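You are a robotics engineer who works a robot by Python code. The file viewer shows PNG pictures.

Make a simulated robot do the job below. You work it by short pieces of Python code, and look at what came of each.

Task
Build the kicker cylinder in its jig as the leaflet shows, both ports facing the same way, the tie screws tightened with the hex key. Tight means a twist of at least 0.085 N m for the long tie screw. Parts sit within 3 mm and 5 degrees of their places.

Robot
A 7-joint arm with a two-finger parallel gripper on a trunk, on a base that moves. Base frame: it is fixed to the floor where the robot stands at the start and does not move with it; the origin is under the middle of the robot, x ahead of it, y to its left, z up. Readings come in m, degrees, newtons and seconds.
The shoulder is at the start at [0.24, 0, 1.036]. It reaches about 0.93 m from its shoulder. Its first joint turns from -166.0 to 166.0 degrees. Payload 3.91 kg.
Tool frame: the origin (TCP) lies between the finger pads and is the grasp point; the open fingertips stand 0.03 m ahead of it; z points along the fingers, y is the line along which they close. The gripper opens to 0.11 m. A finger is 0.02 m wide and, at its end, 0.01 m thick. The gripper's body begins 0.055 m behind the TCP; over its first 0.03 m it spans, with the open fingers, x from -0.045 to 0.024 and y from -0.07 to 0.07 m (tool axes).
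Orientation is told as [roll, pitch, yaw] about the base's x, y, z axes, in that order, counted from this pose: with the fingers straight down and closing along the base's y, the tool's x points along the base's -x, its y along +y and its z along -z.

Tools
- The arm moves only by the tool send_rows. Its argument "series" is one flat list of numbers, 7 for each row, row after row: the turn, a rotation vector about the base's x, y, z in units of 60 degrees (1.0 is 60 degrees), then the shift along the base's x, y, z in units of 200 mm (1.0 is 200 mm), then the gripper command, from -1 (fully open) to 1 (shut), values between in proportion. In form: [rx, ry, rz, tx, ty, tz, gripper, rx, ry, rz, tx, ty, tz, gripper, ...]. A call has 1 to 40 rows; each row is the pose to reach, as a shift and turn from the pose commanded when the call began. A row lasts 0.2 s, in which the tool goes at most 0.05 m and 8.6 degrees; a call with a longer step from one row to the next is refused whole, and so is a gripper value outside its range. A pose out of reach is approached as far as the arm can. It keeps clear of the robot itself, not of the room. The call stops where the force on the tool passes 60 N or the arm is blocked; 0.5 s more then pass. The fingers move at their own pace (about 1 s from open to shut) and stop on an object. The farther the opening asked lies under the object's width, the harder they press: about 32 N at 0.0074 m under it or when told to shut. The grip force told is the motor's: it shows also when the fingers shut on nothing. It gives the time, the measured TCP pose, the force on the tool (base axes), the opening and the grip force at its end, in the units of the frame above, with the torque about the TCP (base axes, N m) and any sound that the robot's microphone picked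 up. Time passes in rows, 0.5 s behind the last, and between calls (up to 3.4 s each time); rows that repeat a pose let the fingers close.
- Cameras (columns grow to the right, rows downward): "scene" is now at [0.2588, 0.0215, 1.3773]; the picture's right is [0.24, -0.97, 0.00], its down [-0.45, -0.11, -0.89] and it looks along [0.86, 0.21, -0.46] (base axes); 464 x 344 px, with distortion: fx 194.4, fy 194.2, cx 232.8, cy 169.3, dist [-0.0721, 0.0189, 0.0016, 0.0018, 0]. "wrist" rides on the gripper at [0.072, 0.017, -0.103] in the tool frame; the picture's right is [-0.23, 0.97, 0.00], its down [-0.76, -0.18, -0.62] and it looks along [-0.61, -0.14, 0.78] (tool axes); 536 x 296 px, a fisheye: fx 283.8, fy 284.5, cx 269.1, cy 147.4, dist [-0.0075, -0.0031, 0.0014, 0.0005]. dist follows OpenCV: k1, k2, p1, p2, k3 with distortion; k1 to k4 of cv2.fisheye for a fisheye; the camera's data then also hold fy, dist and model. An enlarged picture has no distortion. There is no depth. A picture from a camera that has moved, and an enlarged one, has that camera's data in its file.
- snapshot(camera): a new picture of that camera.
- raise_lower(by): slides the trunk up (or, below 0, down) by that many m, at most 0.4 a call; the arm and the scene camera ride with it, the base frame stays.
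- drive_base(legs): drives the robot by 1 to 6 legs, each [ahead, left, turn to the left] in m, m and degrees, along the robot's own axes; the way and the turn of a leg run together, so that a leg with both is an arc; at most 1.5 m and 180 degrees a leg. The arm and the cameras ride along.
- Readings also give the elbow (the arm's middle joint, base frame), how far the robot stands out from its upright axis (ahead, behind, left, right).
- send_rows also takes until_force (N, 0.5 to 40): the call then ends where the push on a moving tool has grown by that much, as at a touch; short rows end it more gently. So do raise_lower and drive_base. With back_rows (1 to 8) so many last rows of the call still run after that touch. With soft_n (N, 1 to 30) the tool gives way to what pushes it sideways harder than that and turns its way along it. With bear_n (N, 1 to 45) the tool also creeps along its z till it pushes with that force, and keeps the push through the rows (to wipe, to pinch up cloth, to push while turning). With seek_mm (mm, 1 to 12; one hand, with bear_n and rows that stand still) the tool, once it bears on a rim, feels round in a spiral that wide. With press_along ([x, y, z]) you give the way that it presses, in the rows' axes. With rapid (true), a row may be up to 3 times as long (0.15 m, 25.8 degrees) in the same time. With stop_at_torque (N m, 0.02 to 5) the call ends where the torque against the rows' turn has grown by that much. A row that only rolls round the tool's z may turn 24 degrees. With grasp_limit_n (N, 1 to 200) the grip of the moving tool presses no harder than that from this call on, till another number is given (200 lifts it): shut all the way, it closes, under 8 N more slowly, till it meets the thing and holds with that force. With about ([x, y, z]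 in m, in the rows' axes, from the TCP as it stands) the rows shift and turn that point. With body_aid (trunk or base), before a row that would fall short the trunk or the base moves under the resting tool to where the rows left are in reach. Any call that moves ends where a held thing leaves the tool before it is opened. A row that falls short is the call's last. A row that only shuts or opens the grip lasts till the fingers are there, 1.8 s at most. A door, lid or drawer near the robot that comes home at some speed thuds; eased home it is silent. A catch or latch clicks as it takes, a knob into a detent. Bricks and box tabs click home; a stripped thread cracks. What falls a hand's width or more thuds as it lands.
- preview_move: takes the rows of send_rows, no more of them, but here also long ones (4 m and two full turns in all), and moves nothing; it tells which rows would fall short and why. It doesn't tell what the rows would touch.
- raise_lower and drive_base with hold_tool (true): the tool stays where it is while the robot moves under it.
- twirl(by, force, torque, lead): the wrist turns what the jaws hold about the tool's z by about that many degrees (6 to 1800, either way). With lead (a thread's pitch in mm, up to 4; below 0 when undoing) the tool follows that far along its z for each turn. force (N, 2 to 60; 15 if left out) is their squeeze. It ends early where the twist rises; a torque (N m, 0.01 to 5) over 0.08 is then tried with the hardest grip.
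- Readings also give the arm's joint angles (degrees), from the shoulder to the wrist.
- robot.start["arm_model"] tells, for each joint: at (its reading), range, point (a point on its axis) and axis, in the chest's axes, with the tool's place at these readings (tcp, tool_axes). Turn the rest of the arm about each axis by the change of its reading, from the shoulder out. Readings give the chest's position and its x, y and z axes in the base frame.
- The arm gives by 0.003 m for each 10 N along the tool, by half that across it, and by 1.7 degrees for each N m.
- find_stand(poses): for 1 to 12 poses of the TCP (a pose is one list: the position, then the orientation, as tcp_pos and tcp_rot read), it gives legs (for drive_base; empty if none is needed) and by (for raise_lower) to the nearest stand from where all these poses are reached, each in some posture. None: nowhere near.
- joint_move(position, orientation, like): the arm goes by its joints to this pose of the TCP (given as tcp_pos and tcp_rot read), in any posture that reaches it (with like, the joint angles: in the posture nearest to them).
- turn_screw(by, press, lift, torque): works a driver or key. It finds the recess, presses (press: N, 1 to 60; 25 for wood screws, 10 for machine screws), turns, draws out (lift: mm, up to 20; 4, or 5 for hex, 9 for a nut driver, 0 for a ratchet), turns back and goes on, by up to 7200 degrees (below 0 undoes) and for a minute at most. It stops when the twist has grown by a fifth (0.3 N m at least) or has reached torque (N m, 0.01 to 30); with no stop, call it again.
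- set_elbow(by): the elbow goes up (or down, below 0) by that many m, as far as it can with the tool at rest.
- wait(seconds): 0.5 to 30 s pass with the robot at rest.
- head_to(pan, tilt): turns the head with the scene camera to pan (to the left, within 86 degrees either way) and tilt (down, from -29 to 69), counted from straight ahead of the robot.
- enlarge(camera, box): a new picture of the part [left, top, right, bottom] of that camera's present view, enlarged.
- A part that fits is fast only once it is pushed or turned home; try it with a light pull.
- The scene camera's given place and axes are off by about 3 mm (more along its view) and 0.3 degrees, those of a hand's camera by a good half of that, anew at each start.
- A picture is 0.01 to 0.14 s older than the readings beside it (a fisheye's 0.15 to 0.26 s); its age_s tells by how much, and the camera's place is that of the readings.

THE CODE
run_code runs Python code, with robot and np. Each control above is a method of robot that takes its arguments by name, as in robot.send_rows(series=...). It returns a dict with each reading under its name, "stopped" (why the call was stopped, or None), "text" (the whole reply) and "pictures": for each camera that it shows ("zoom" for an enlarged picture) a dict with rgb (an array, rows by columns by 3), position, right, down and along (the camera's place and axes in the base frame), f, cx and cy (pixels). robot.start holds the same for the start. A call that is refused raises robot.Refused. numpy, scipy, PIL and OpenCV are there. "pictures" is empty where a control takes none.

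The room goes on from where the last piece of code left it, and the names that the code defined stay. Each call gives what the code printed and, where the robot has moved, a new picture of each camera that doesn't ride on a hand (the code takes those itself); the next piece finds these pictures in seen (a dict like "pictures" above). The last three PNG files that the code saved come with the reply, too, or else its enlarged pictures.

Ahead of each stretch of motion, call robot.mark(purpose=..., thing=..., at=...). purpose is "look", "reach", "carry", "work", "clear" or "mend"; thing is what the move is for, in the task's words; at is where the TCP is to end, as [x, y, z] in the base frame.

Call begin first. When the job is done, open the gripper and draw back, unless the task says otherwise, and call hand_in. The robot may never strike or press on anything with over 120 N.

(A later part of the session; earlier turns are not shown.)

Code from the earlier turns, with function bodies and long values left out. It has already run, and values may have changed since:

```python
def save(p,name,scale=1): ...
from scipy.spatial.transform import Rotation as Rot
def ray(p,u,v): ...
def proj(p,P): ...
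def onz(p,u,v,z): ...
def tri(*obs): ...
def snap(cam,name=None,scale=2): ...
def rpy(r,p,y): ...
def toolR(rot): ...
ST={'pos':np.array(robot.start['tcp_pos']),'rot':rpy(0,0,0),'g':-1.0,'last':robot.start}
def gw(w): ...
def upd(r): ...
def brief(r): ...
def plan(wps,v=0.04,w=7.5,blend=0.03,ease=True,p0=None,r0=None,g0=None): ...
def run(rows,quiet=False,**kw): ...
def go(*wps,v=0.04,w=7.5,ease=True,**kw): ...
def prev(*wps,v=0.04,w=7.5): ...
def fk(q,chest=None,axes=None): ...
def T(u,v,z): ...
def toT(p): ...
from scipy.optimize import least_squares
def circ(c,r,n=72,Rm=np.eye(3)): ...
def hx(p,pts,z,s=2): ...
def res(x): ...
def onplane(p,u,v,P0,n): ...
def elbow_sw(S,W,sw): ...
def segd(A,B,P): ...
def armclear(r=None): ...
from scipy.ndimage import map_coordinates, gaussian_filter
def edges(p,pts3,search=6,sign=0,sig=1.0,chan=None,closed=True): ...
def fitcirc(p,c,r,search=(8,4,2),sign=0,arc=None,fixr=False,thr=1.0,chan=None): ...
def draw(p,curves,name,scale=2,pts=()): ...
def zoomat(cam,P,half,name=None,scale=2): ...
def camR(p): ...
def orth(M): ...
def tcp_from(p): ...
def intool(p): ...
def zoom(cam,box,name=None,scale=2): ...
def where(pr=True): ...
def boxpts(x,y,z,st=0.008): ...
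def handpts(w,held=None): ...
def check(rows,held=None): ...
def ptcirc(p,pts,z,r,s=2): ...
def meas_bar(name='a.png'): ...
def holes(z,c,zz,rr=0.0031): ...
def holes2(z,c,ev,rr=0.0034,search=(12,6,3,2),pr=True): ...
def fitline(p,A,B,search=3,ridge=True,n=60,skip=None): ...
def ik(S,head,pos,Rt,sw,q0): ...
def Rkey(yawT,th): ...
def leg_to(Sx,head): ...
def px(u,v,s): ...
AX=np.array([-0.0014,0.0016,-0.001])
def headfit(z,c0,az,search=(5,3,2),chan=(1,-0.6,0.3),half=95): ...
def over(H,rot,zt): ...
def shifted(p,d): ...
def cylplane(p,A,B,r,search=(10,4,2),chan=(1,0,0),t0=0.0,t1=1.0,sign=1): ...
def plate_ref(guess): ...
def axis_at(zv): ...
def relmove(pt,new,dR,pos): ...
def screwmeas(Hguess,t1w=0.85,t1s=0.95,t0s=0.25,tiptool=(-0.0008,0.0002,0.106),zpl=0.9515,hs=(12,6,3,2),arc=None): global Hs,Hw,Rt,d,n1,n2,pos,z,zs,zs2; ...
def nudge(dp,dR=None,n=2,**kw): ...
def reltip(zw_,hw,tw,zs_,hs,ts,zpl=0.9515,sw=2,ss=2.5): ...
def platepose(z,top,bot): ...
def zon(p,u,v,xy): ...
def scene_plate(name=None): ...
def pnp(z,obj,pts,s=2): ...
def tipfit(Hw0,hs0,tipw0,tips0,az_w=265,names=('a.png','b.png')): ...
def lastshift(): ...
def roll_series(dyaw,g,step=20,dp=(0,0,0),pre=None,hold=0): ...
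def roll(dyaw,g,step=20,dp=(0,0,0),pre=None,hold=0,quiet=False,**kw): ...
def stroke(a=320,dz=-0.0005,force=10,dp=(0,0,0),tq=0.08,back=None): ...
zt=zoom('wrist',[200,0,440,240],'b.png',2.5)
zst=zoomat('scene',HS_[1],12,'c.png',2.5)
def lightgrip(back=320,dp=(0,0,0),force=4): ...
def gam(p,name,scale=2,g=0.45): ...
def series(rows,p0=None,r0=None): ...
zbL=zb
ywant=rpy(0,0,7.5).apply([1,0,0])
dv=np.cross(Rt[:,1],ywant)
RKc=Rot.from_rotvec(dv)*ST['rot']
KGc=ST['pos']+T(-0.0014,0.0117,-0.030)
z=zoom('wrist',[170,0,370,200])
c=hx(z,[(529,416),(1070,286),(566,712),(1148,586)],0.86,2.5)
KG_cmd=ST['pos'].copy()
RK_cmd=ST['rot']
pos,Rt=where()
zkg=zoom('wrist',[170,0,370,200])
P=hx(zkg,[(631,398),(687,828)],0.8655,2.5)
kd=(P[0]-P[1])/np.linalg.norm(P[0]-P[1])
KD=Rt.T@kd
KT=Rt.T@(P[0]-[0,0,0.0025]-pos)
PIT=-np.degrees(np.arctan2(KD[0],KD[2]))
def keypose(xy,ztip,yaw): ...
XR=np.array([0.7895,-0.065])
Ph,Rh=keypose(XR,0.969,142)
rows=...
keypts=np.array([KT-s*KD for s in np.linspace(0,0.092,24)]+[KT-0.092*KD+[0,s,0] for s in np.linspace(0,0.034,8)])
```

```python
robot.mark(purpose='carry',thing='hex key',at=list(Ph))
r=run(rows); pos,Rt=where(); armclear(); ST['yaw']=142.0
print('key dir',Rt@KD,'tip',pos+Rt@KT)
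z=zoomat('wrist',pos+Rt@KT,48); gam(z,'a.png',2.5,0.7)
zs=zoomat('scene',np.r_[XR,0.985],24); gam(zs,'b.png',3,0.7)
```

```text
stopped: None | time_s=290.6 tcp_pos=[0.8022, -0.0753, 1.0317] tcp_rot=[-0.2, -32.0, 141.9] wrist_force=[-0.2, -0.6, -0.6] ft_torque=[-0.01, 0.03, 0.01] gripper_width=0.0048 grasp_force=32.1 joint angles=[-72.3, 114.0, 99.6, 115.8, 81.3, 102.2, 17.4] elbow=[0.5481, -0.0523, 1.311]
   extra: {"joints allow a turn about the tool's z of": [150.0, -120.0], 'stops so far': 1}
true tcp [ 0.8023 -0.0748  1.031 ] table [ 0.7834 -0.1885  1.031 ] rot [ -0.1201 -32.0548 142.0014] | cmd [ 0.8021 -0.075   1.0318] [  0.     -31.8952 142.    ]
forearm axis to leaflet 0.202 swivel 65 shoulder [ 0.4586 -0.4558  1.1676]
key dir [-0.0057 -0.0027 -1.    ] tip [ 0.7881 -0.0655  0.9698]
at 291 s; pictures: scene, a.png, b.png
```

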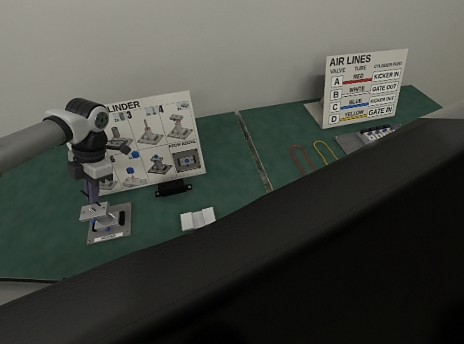

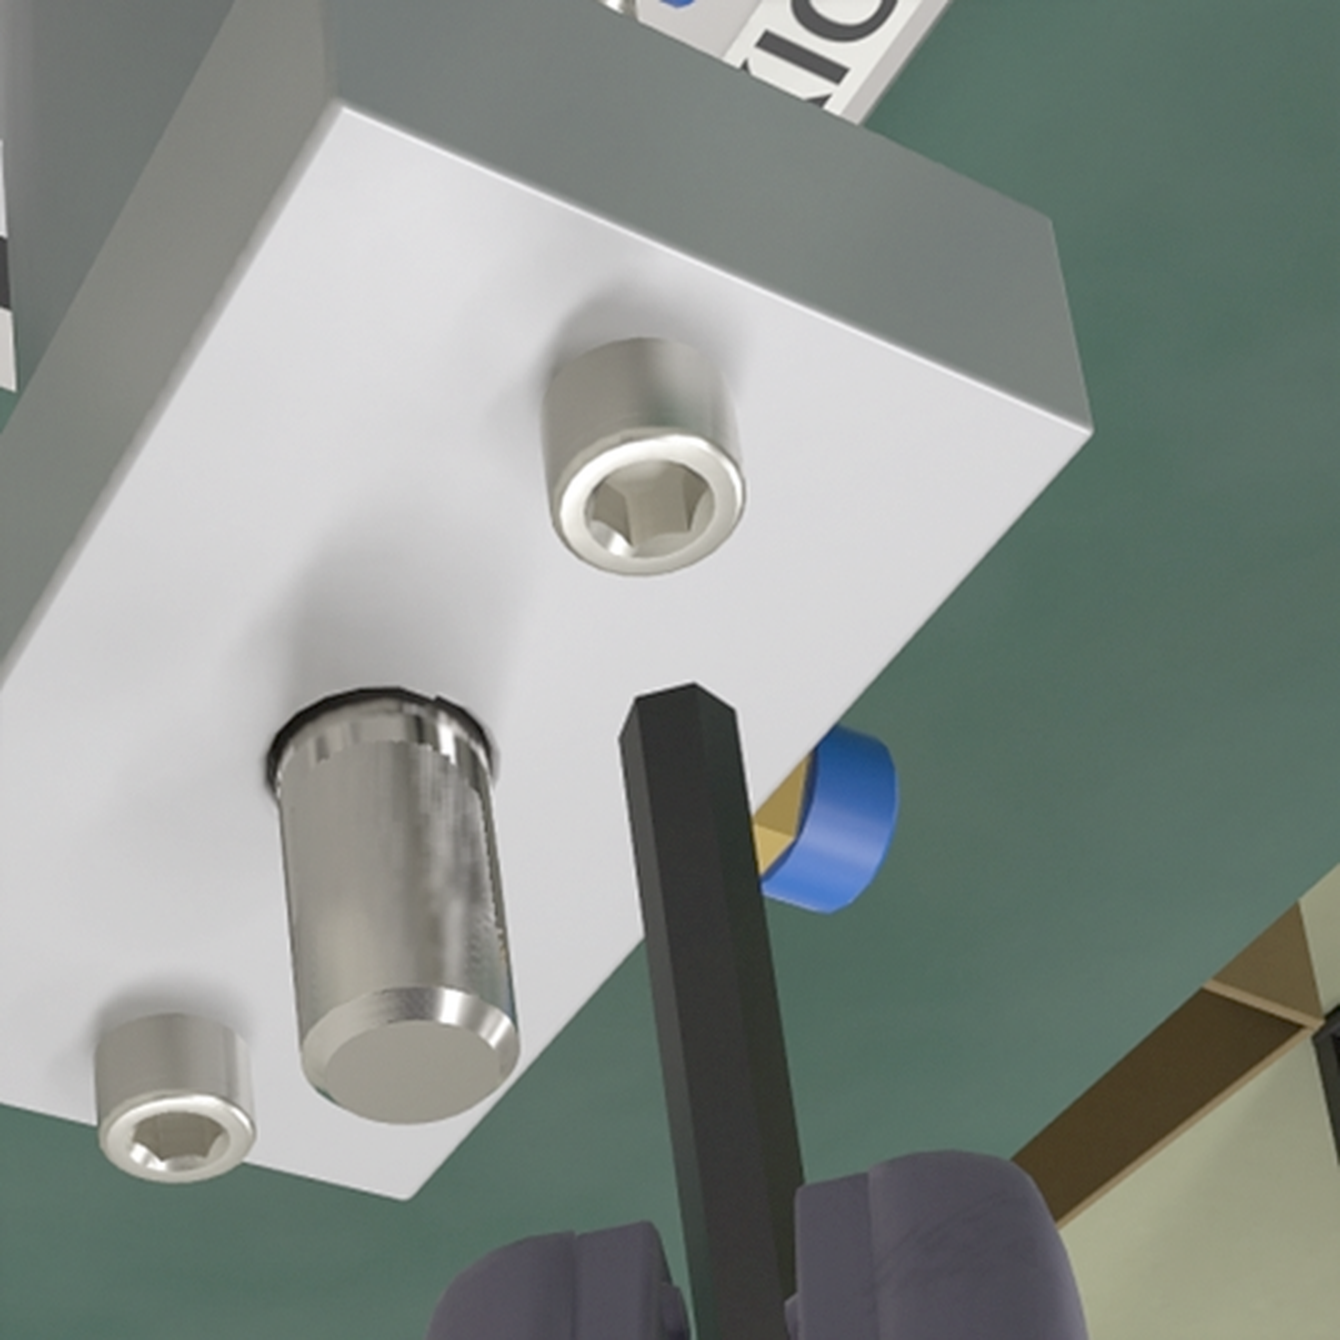

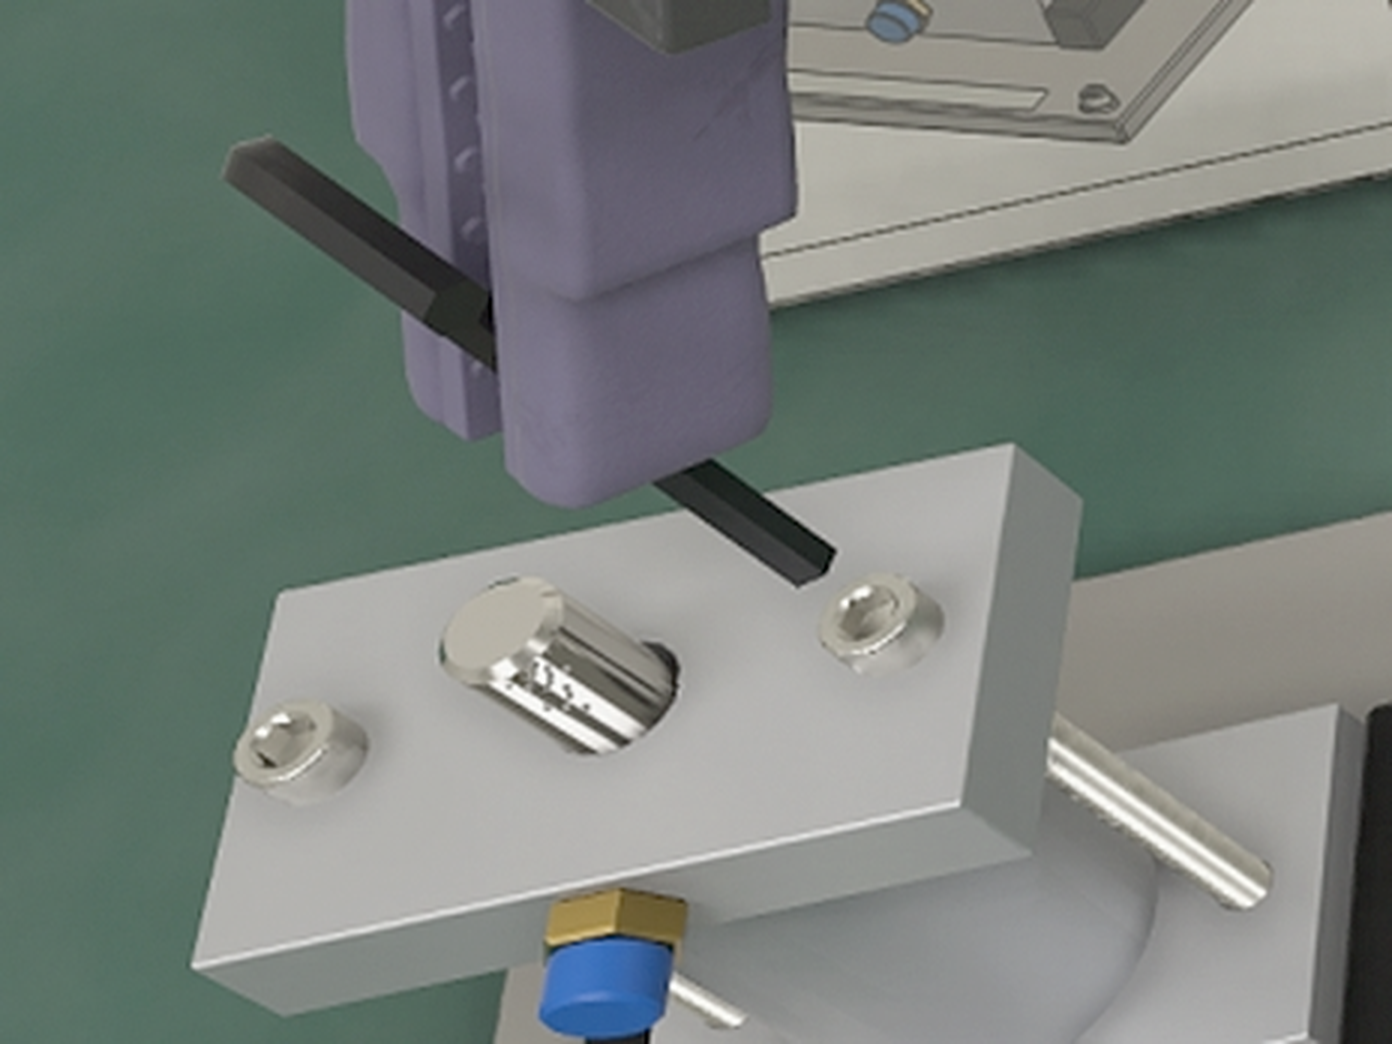

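```python
ZH=0.9578
def hexang(p,pts,zz,s):
    P=hx(p,pts,zz,s)[:,:2]; e=np.diff(P,axis=0); a=np.degrees(np.arctan2(e[:,1],e[:,0])); m=np.degrees(np.angle(np.exp(6j*np.radians(a)).sum()))/6
    return round(m%60,1),np.round(np.linalg.norm(e,axis=1)*1000,2)
dd=reltip(z,(650,509),(677.5,723.5),zs,(866,613),(808,563),zpl=ZH,sw=2.5,ss=3)
print('key',hexang(z,[(619,738),(637,698),(695,683),(736,709)],ZH+dd[2],2.5),'socket R',hexang(z,[(592,524),(633,549),(690,534),(709,492)],ZH,2.5))
Hw=hx(z,[(650,509)],ZH,2.5)[0]; HwL=hx(z,[(178,1141)],ZH,2.5)[0]; print(Hw,HwL,np.linalg.norm(Hw-HwL),'tip in tool',Rt.T@(Hw+dd-pos))
zR_=zoomat('wrist',Hw,16); gam(zR_,'a.png',2,0.9); zL_=zoomat('wrist',HwL,14); gam(zL_,'b.png',2,0.9); gam(zbL,'c.png',2,0.6)
```

```text
tip-hole mm [ 0.1667 -0.4769 12.786 ] res 0.5320599238535378
key (np.float64(53.0), array([2.82, 2.83, 2.83])) socket R (np.float64(53.5), array([2.77, 2.93, 2.84]))
[ 0.7887 -0.0664  0.9578] [ 0.7799 -0.009   0.9578] 0.058064215006992465 tip in tool [0.019  0.0021 0.0594]
at 291 s; pictures: a.png, b.png, c.png
```

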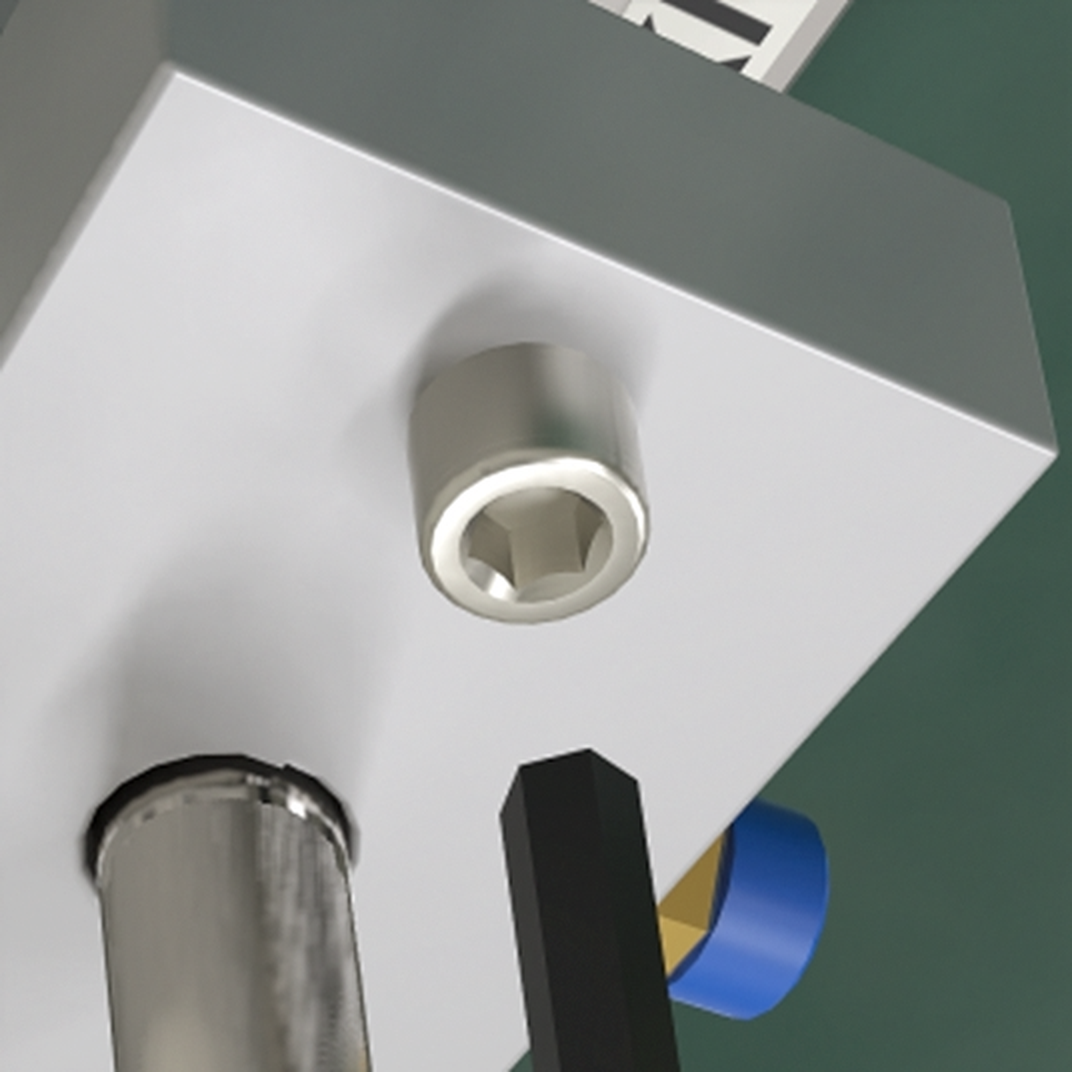

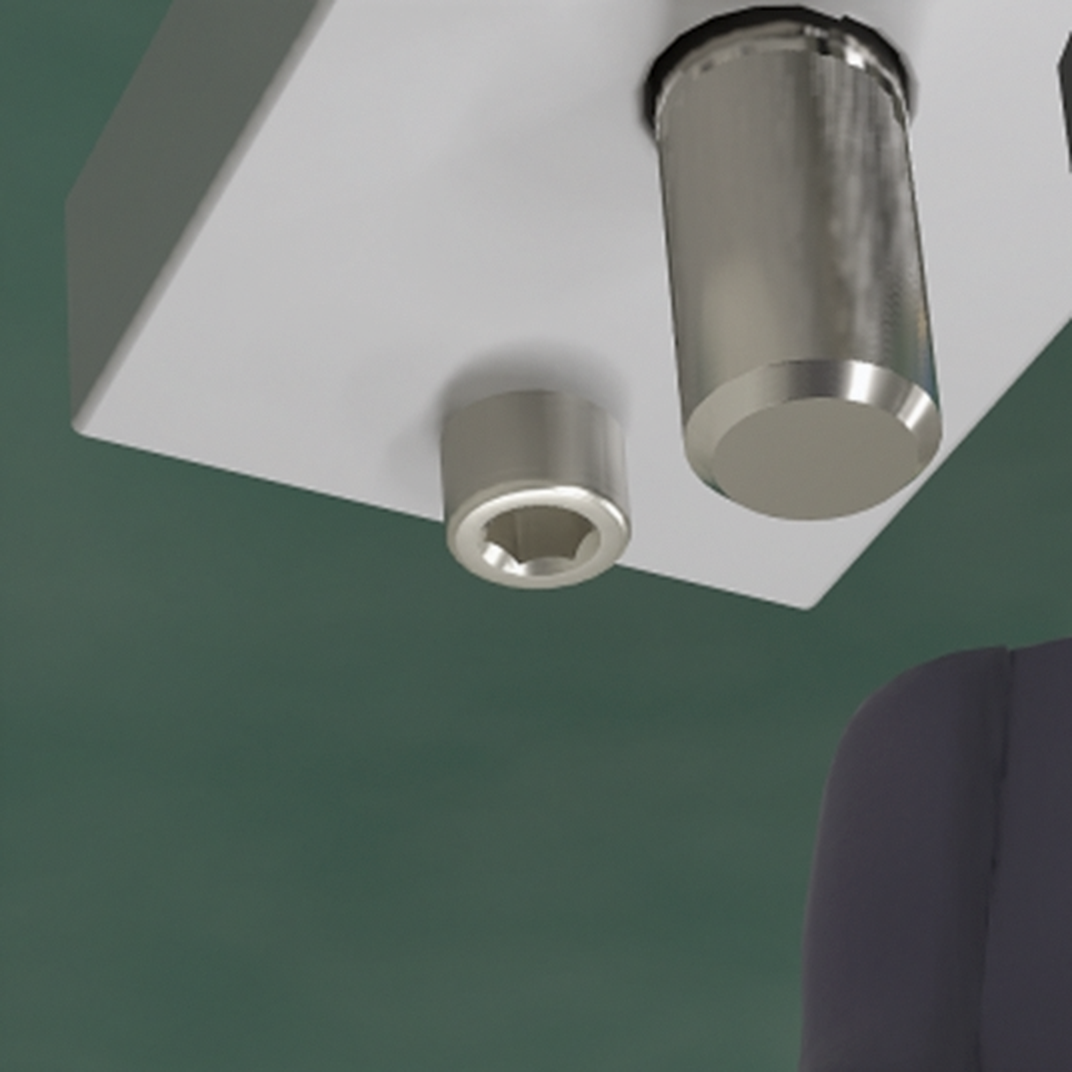

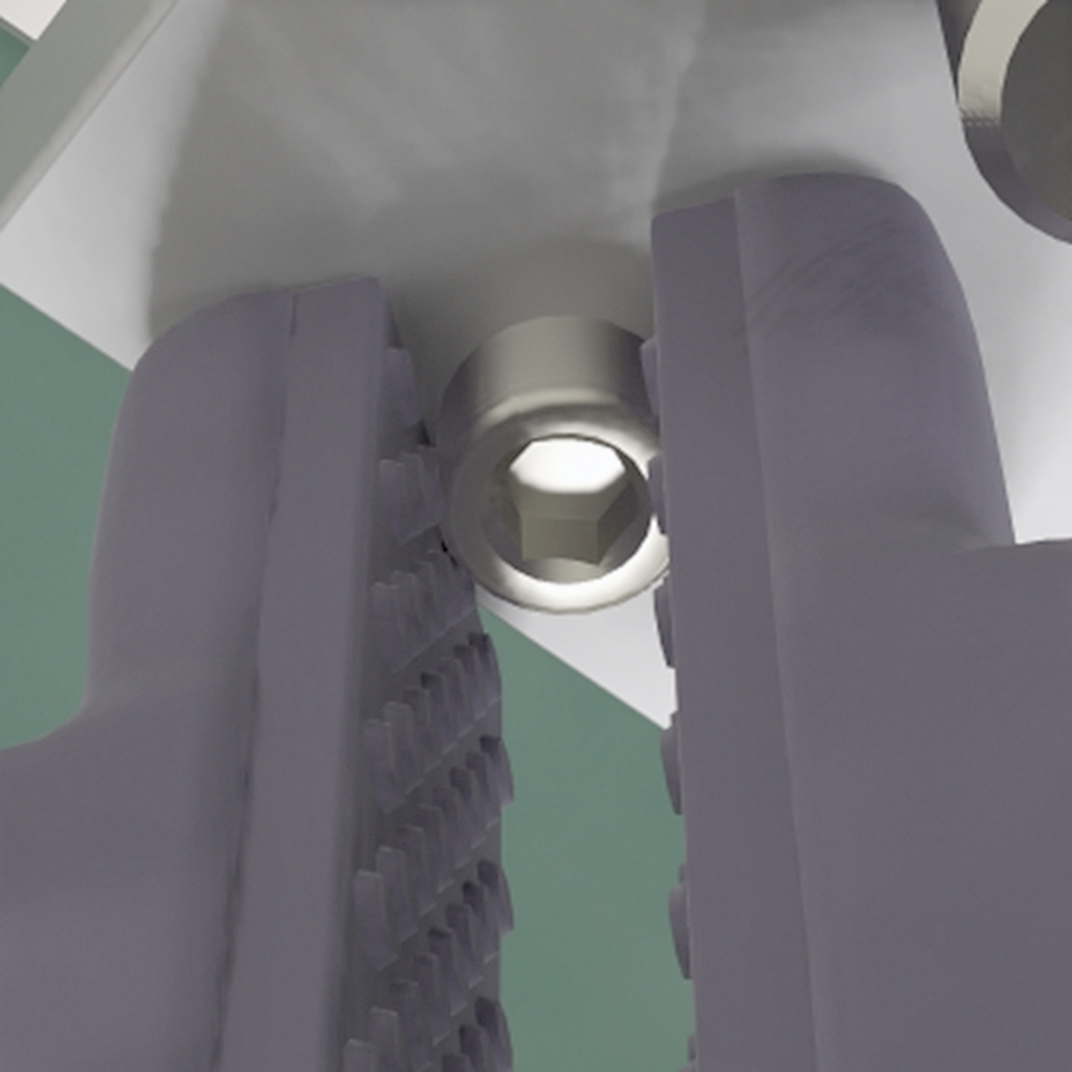

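```python
print('socket L',hexang(zL_,[(486,541),(522,568),(575,562),(594,531)],ZH,2),hexang(zbL,[(521,517),(598,520),(626,470)],0.954,2))
def hexpts(c,ang,r=0.00289,n=8):
    V=np.array([c+r*np.array([np.cos(a),np.sin(a),0]) for a in np.radians(ang+60*np.arange(7))])
    return np.vstack([V[i]+np.linspace(0,1,n,endpoint=False)[:,None]*(V[i+1]-V[i]) for i in range(6)])
def keyfit(p,c,ang,L=0.008):
    """fit the dark key's silhouette near its tip; returns the tip centre (on the plane z=c[2])"""
    from scipy.spatial import ConvexHull
    im=gaussian_filter(p['rgb'].astype(float).mean(2),0.6); c=np.array(c,float)
    for srch in (7,4,2.5):
        V=hexpts(c,ang,n=1); Q=proj(p,np.vstack([V,V+[0,0,L]])); h=ConvexHull(Q).vertices; A=[];b=[]
        for i,j in zip(h,np.roll(h,-1)):
            if i>=6 and j>=6: continue
            e=Q[j]-Q[i]; n=np.array([e[1],-e[0]])/np.linalg.norm(e)
            if n@(Q[i]-Q.mean(0))<0: n=-n
            for t in np.linspace(0.25,0.75,7):
                s=np.arange(-srch,srch+.01,.1); xy=Q[i]+t*e+s[:,None]*n; v=map_coordinates(im,[xy[:,1],xy[:,0]],order=1)
                lo=v.min(); k0=int(np.argmax(v<lo+10)); up=np.where((np.arange(len(s))>k0)&(v>lo+0.5*(min(v[k0:].max(),150)-lo)))[0]
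                if len(up) and v[k0:].max()-lo>30: A.append(n); b.append(s[up[0]])
        o=least_squares(lambda x:np.array(A)@x-b,[0,0],loss='cauchy',f_scale=0.5); c=onz(p,*(proj(p,c)[0]+o.x),c[2])
    return c
def keymeas(Hguess_w,Hs,names=('a.png','b.png')):
    global pos,Rt,zt,zst
    pos,Rt=where(); tip=pos+Rt@KT; ang=np.degrees(np.arctan2(Rt[1,1],Rt[0,1]))+KROLL
    zt=zoomat('wrist',tip,20); zst=zoomat('scene',Hs,10)
    az=np.degrees(np.arctan2(*(zt['position']-tip)[1::-1]))
    Hb=fitcirc(zt,np.r_[Hguess_w[:2],ZH-0.006],0.005,sign=-1,search=(14,6,3,2),arc=(az-85,az+85),fixr=True,chan=(0,0,1))[0]; Hw=Hb+[0,0,0.006]
    tw=keyfit(zt,tip,ang); ts=keyfit(zst,Hs+(tip-Hw),ang)
    X,e=tri((zt,*proj(zt,tw)[0]),(shifted(zst,Hw-Hs),*proj(zst,ts)[0]))
    print('stereo tip-socket mm',(X-Hw)*1000,'res %.2f'%(e[0]*1000),'| wrist only',(tw-Hw)*1000,'tip in tool',Rt.T@(X-pos))
    draw(zt,[circ(Hw,0.0033,30),hexpts(tw,ang,n=5),circ(Hb,0.005,40)],names[0]); draw(zst,[circ(Hs,0.0033,24),hexpts(ts,ang,n=4),circ(Hs-[0,0,.006],0.005,30)],names[1],3)
    return X-Hw,Hw
KROLL=0.5
HsR=hx(zs,[(866,613)],ZH,3)[0]; HsL=hx(zs,[(284,740)],ZH,3)[0]; print(HsR,HsL)
robot.mark(purpose='work',thing='hex key in the right tie screw',at=list(ST['pos']-[0,0,0.016]))
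r=nudge([0.0002,-0.0002,-0.0095],n=3)
dd,Hw=keymeas(Hw,HsR)
```

```text
socket L (np.float64(41.0), array([3.17, 2.84, 3.01])) (np.float64(46.7), array([3.01, 2.46]))
[ 0.7907 -0.0654  0.9578] [ 0.7829 -0.008   0.9578]
stopped: None | time_s=291.5 tcp_pos=[0.8008, -0.0763, 1.0227] tcp_rot=[-0.2, -32.0, 141.8] wrist_force=[0.3, 0.5, -0.8] ft_torque=[-0.01, 0.01, 0.02] gripper_width=0.0048 grasp_force=32.1 joint angles=[-72.0, 113.3, 100.6, 116.0, 82.2, 101.6, 16.9] elbow=[0.553, -0.0526, 1.3006]
   extra: {"joints allow a turn about the tool's z of": [150.0, -160.0], 'stops so far': 1}
true tcp [ 0.802  -0.0749  1.0217] table [ 0.7831 -0.1885  1.0217] rot [ -0.1405 -32.0182 141.9365] | cmd [ 0.8023 -0.0752  1.0223] [  0.     -31.8952 142.    ]
stereo tip-socket mm [-0.0013 -0.8046  3.0277] res 0.41 | wrist only [-0.3969 -0.0307  2.7614] tip in tool [0.0187 0.0019 0.0601]
at 292 s; pictures: scene, a.png, b.png
```

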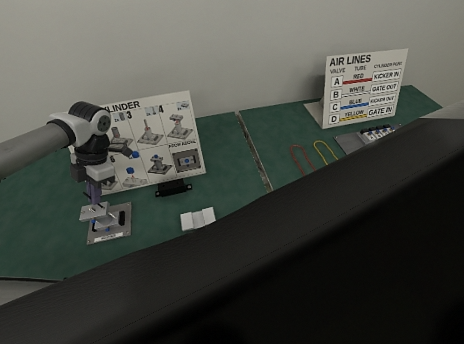

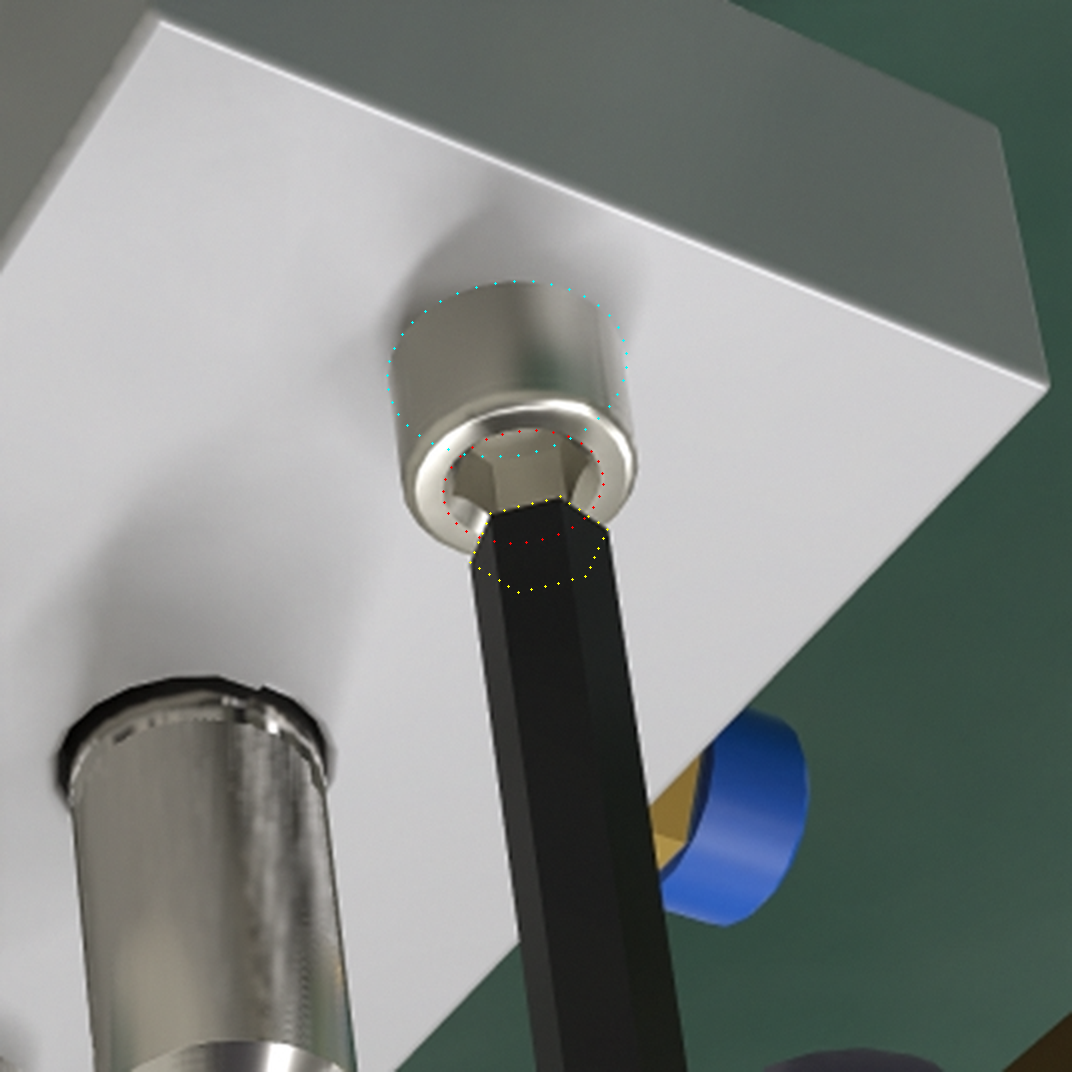

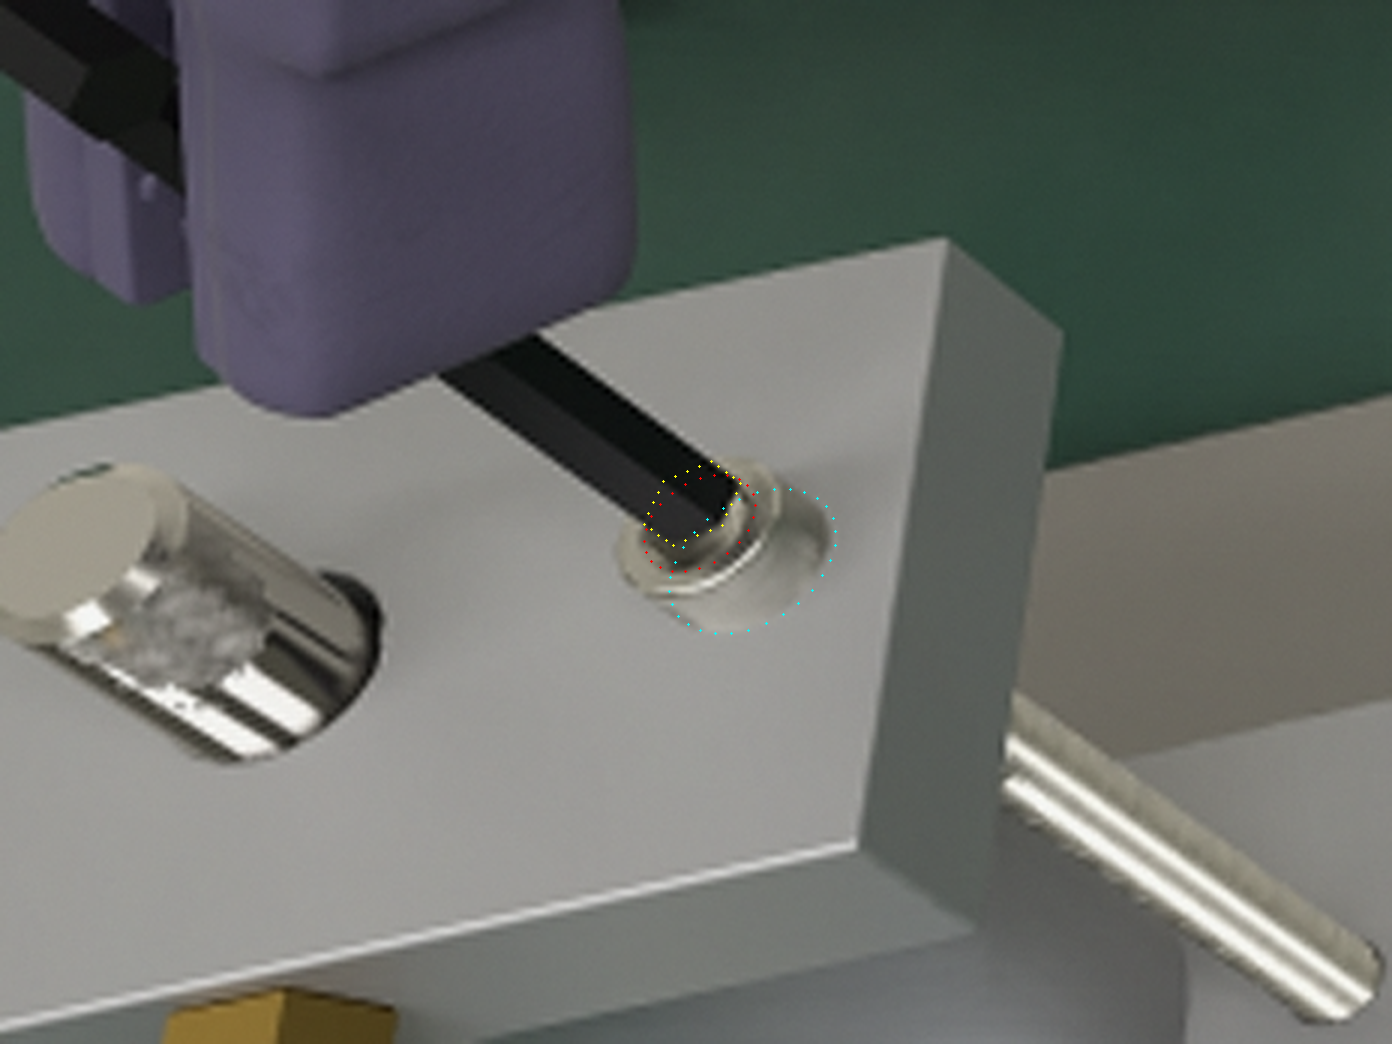

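```python
p=ST['pos']+[0.0,0.0004,0]; p_line=p.copy(); Rn=ST['rot']
r=run([(p-[0,0,d_],Rn,1.0) for d_ in (0.001,0.002,0.003,0.004,0.005,0.006,0.007,0.008,0.009)],until_force=5); pos,Rt=where()
zt=zoomat('wrist',pos+Rt@KT,20); draw(zt,[hexpts(pos+Rt@KT,52.5,n=4)],'a.png'); zst=zoomat('scene',HsR,10,'b.png',3)
print('tip z',(pos+Rt@KT)[2]-ZH)
```

```text
stopped: stopped in row 9: the force on the tool changed by as much as was asked; the commanded pose now lies on the row's line, as far along as the tool got | time_s=293.8 tcp_pos=[0.8019, -0.0743, 1.0164] tcp_rot=[-0.2, -32.0, 141.8] wrist_force=[1.0, 0.3, 0.9] ft_torque=[0.01, 0.02, -0.03] gripper_width=0.0048 grasp_force=32.2 joint angles=[-71.8, 112.9, 101.2, 116.1, 82.8, 101.2, 16.6] elbow=[0.5552, -0.0502, 1.3032]
   extra: {"joints allow a turn about the tool's z of": [150.0, -180.0], 'stops so far': 1, 'stopped in row 9': "the force on the tool changed by as much as was asked; the commanded pose now lies on the row's line, as far along as the tool got"}
true tcp [ 0.8022 -0.0751  1.0155] table [ 0.7833 -0.1887  1.0155] rot [ -0.1832 -32.0564 141.8988] | cmd [ 0.8019 -0.0743  1.0164] [ -0.2 -32.  141.8]
tip z -0.003440038294644787
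at 294 s; pictures: scene, a.png, b.png
```

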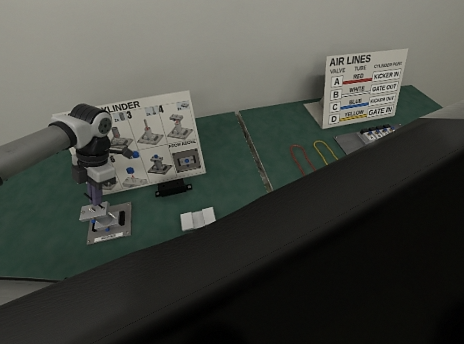

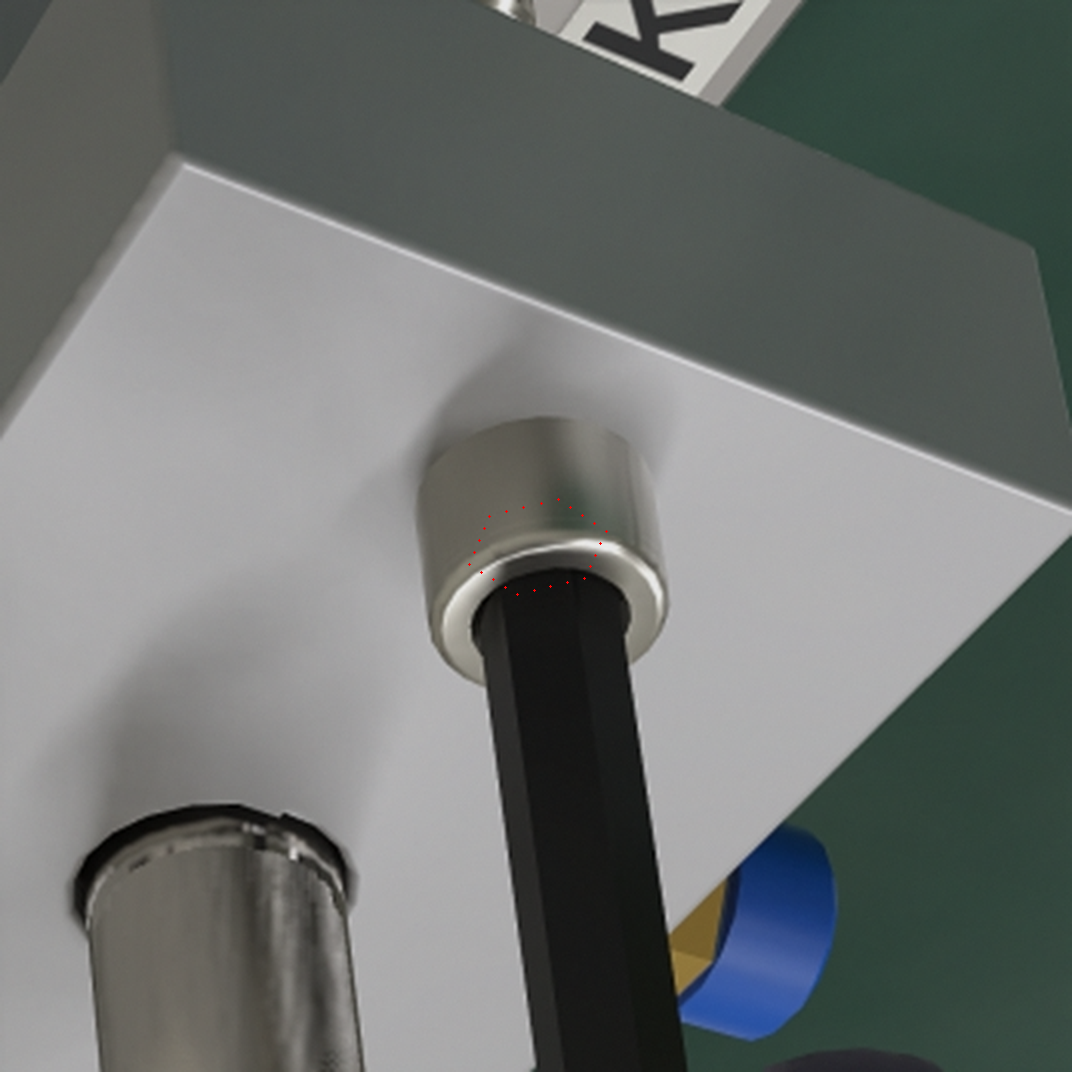

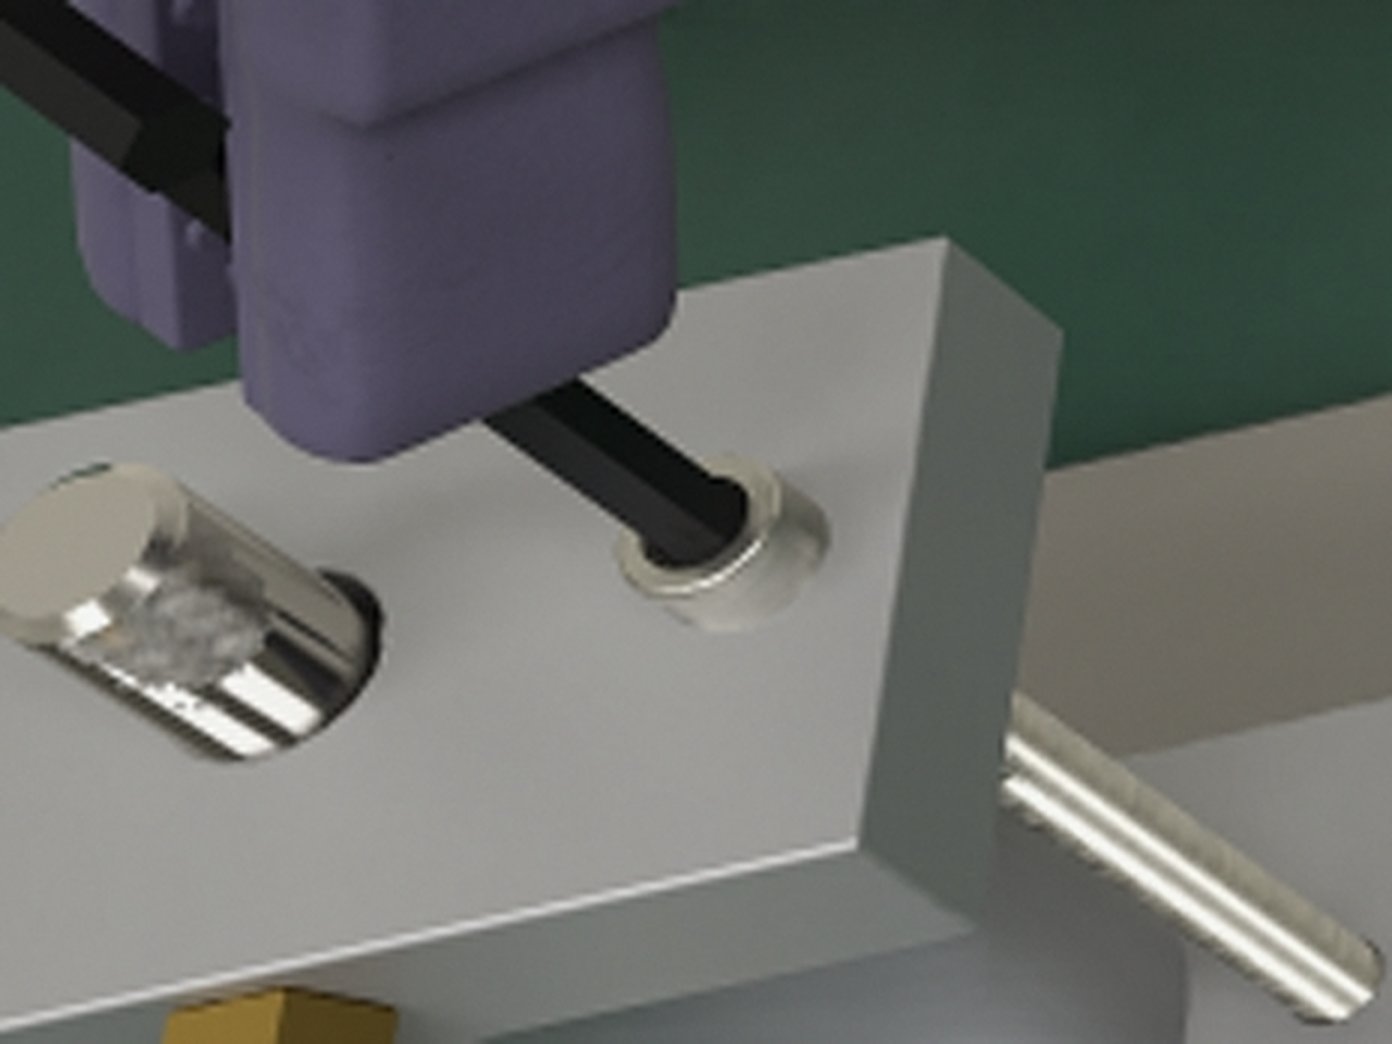

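```python
ST['pos']=np.array([p_line[0],p_line[1],1.016]); ST['rot']=Rn
KTt=KT-AX
def twist(r):
    arm=-(toolR(rpy(*r['tcp_rot']))@KTt); F=np.array(r.get('mean force',r['wrist_force'])); return float(r['ft_torque'][2]+np.cross(arm,F)[2])
def keyturn(ang,step=3,dz=0,dxy=(0,0),hold=2,**kw):
    tip=ST['pos']+toolR(ST['rot'])@KTt; r0=ST['rot']; n=int(np.ceil(abs(ang)/step)); rows=[]
    for k in range(1,n+1):
        R_=rpy(0,0,-ang*k/n)*r0; rows.append((tip+min(1,k/2)*np.array([dxy[0],dxy[1],dz])-[0,0,ang*k/n/360*0.001]-toolR(R_)@KTt,R_,1.0))
    r=run(rows+[rows[-1]]*hold,**kw); print('twist about key %.3f'%twist(r)); return r
def keypic(names=('a.png','b.png'),Hs=None):
    global pos,Rt,zt,zst
    pos,Rt=where(); zt=zoomat('wrist',pos+Rt@(KT-0.012*KD),34); g=dict(zt); g['rgb']=(255*(zt['rgb']/255.)**0.6).astype(np.uint8)
    kx=np.cross([0,1,0],KD); V=[KT+0.00289*(np.cos(a)*np.array([0,1,0])+np.sin(a)*kx) for a in np.radians([0,60,120,180])]
    draw(g,[np.array([pos+Rt@(v-s*KD) for v in V for s in np.linspace(0.004,0.03,10)])],names[0]); zst=zoomat('scene',(HsR if Hs is None else Hs)+[0,0,0.03],24); gam(zst,names[1],2,0.7)
r=keyturn(45,step=3,dz=-0.0007,stop_at_torque=0.08); keypic()
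```

```text
stopped: stopped in row 15: the torque grew by the amount asked; the commanded pose is now the measured one | time_s=297.3 tcp_pos=[0.7927, -0.0813, 1.017] tcp_rot=[0.0, -31.9, 101.8] wrist_force=[-1.0, 1.5, -0.4] ft_torque=[0.07, 0.01, -0.01] gripper_width=0.0046 grasp_force=31.8 joint angles=[-81.4, 111.7, 95.8, 132.1, 100.7, 93.3, 45.8] elbow=[0.4961, -0.051, 1.2976]
   extra: {"joints allow a turn about the tool's z of": [40.0, -220.0], 'stops so far': 1, 'stopped in row 15': 'the torque grew by the amount asked; the commanded pose is now the measured one'}
twist about key -0.021
true tcp [ 0.7935 -0.0809  1.0159] table [ 0.7738 -0.1932  1.0159] rot [  0.0578 -31.8849 101.7652] | cmd [ 0.7927 -0.0813  1.017 ] [ -0.  -31.9 101.8]
at 297 s; pictures: scene, a.png, b.png
```

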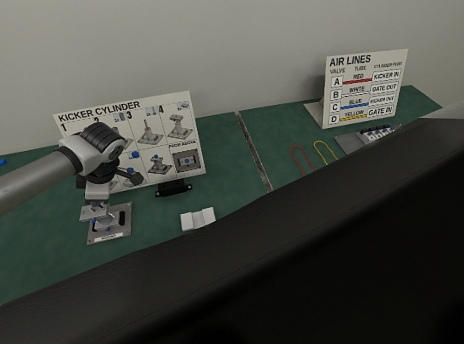

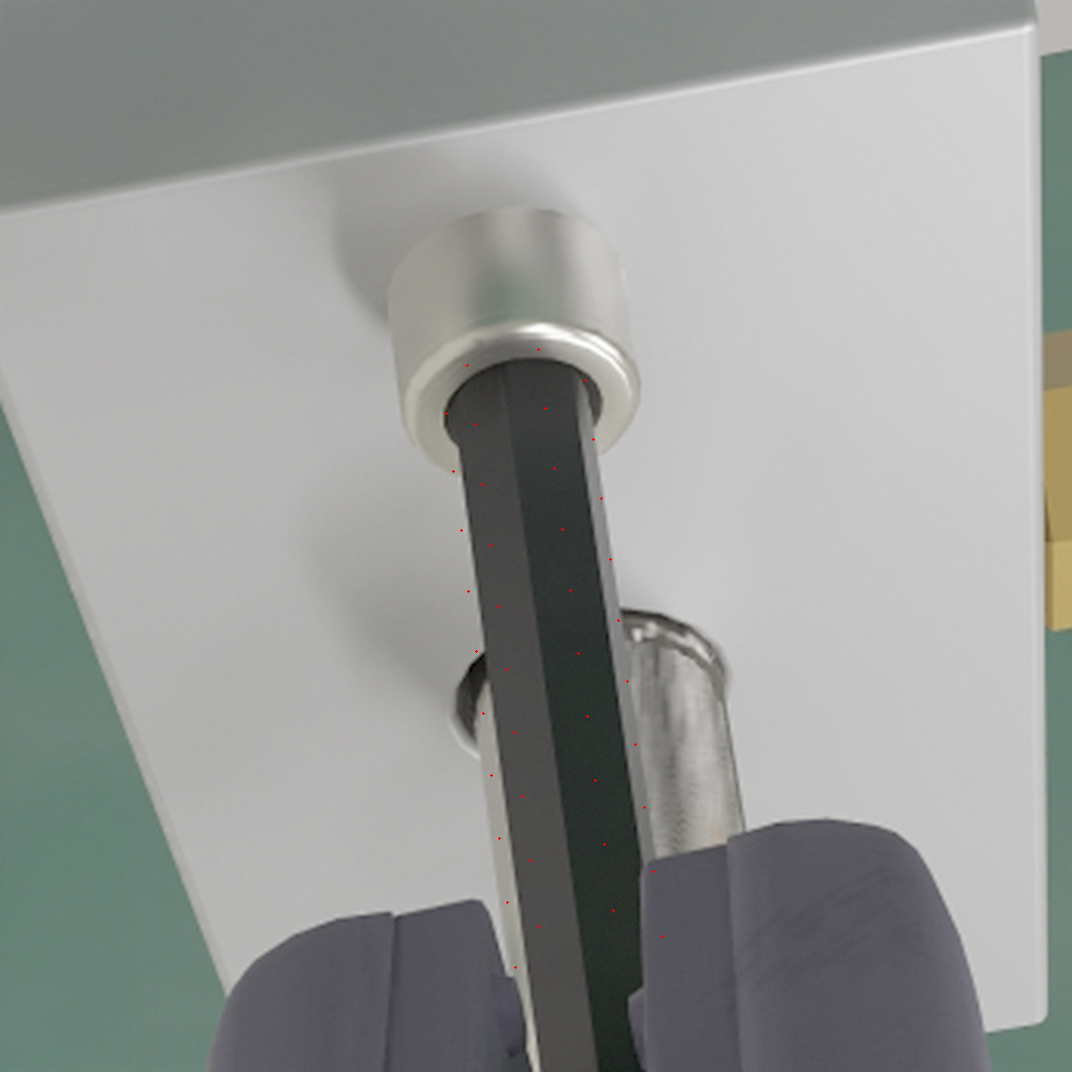

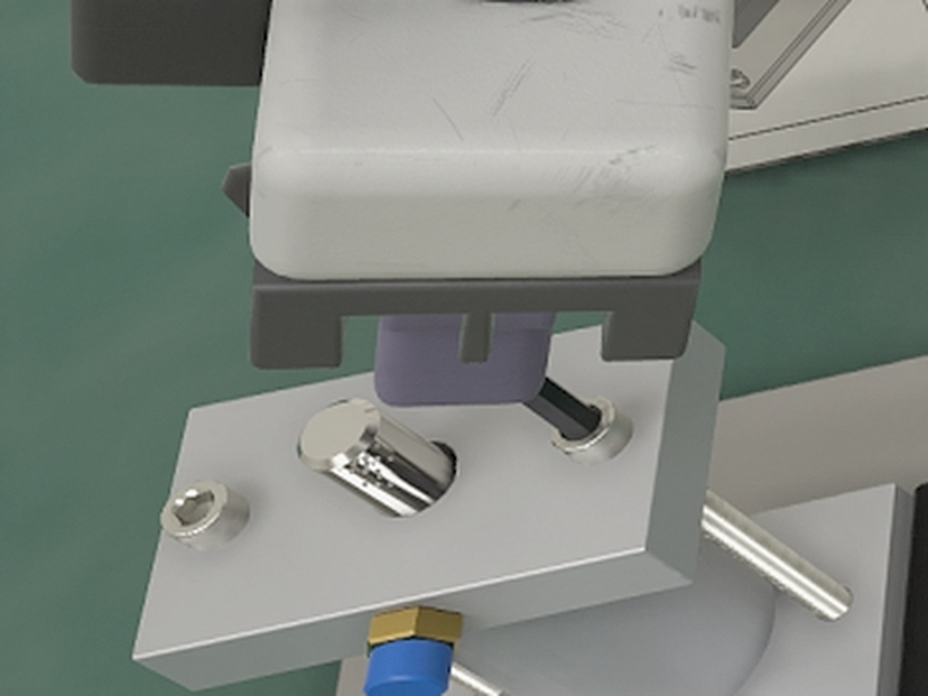

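```python
def keyroll(name=None):
    """brightness profile across the key, 12 to 24 mm above the tip, as offsets in mm"""
    pos,Rt=where(False); z=zoomat('wrist',pos+Rt@(KT-0.018*KD),30); q=intool(z); im=z['rgb'].astype(float).mean(2)
    n=np.cross(KD,KT-q['position']); n/=np.linalg.norm(n); n*=np.sign(n[1]); s=np.arange(-4,4.001,0.05); prof=[]
    for a in np.linspace(0.009,0.016,20):
        xy=proj(q,KT-a*KD+s[:,None]*n*1e-3); prof.append(map_coordinates(im,[xy[:,1],xy[:,0]],order=1))
    v=np.log(np.mean(prof,0)+15); g=np.abs(np.gradient(gaussian_filter(v,1))); pk=[i for i in range(2,len(s)-2) if g[i]==g[i-2:i+3].max() and g[i]>0.008]
    print('edges mm',[(round(float(s[i]),2),round(float(g[i]),2)) for i in pk])
keyroll()
ST['pos']=np.array([0.7931,-0.0811,1.0164])
r=keyturn(5,step=1.7,dz=-0.0006,hold=2); keyroll()
```

```text
edges mm [(-2.55, 0.25), (-0.35, 0.08), (2.4, 0.28), (2.95, 0.09), (3.35, 0.01)]
stopped: None | time_s=298.3 tcp_pos=[0.7897, -0.082, 1.0162] tcp_rot=[0.0, -32.1, 96.5] wrist_force=[-0.6, 0.5, 0.0] ft_torque=[-0.04, 0.03, 0.09] gripper_width=0.0039 grasp_force=32.6 joint angles=[-83.5, 107.9, 93.6, 134.1, 104.4, 95.1, 50.9] elbow=[0.4851, -0.0454, 1.2784]
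   extra: {'mean force': [-0.05, 0.35, 0.56], "joints allow a turn about the tool's z of": [60.0, -230.0], 'stops so far': 1}
twist about key 0.090
edges mm [(-2.7, 0.24), (-0.65, 0.08), (2.15, 0.25), (2.85, 0.08)]
at 298 s; pictures: scene, 540_zoom.png, 545_zoom.png
```

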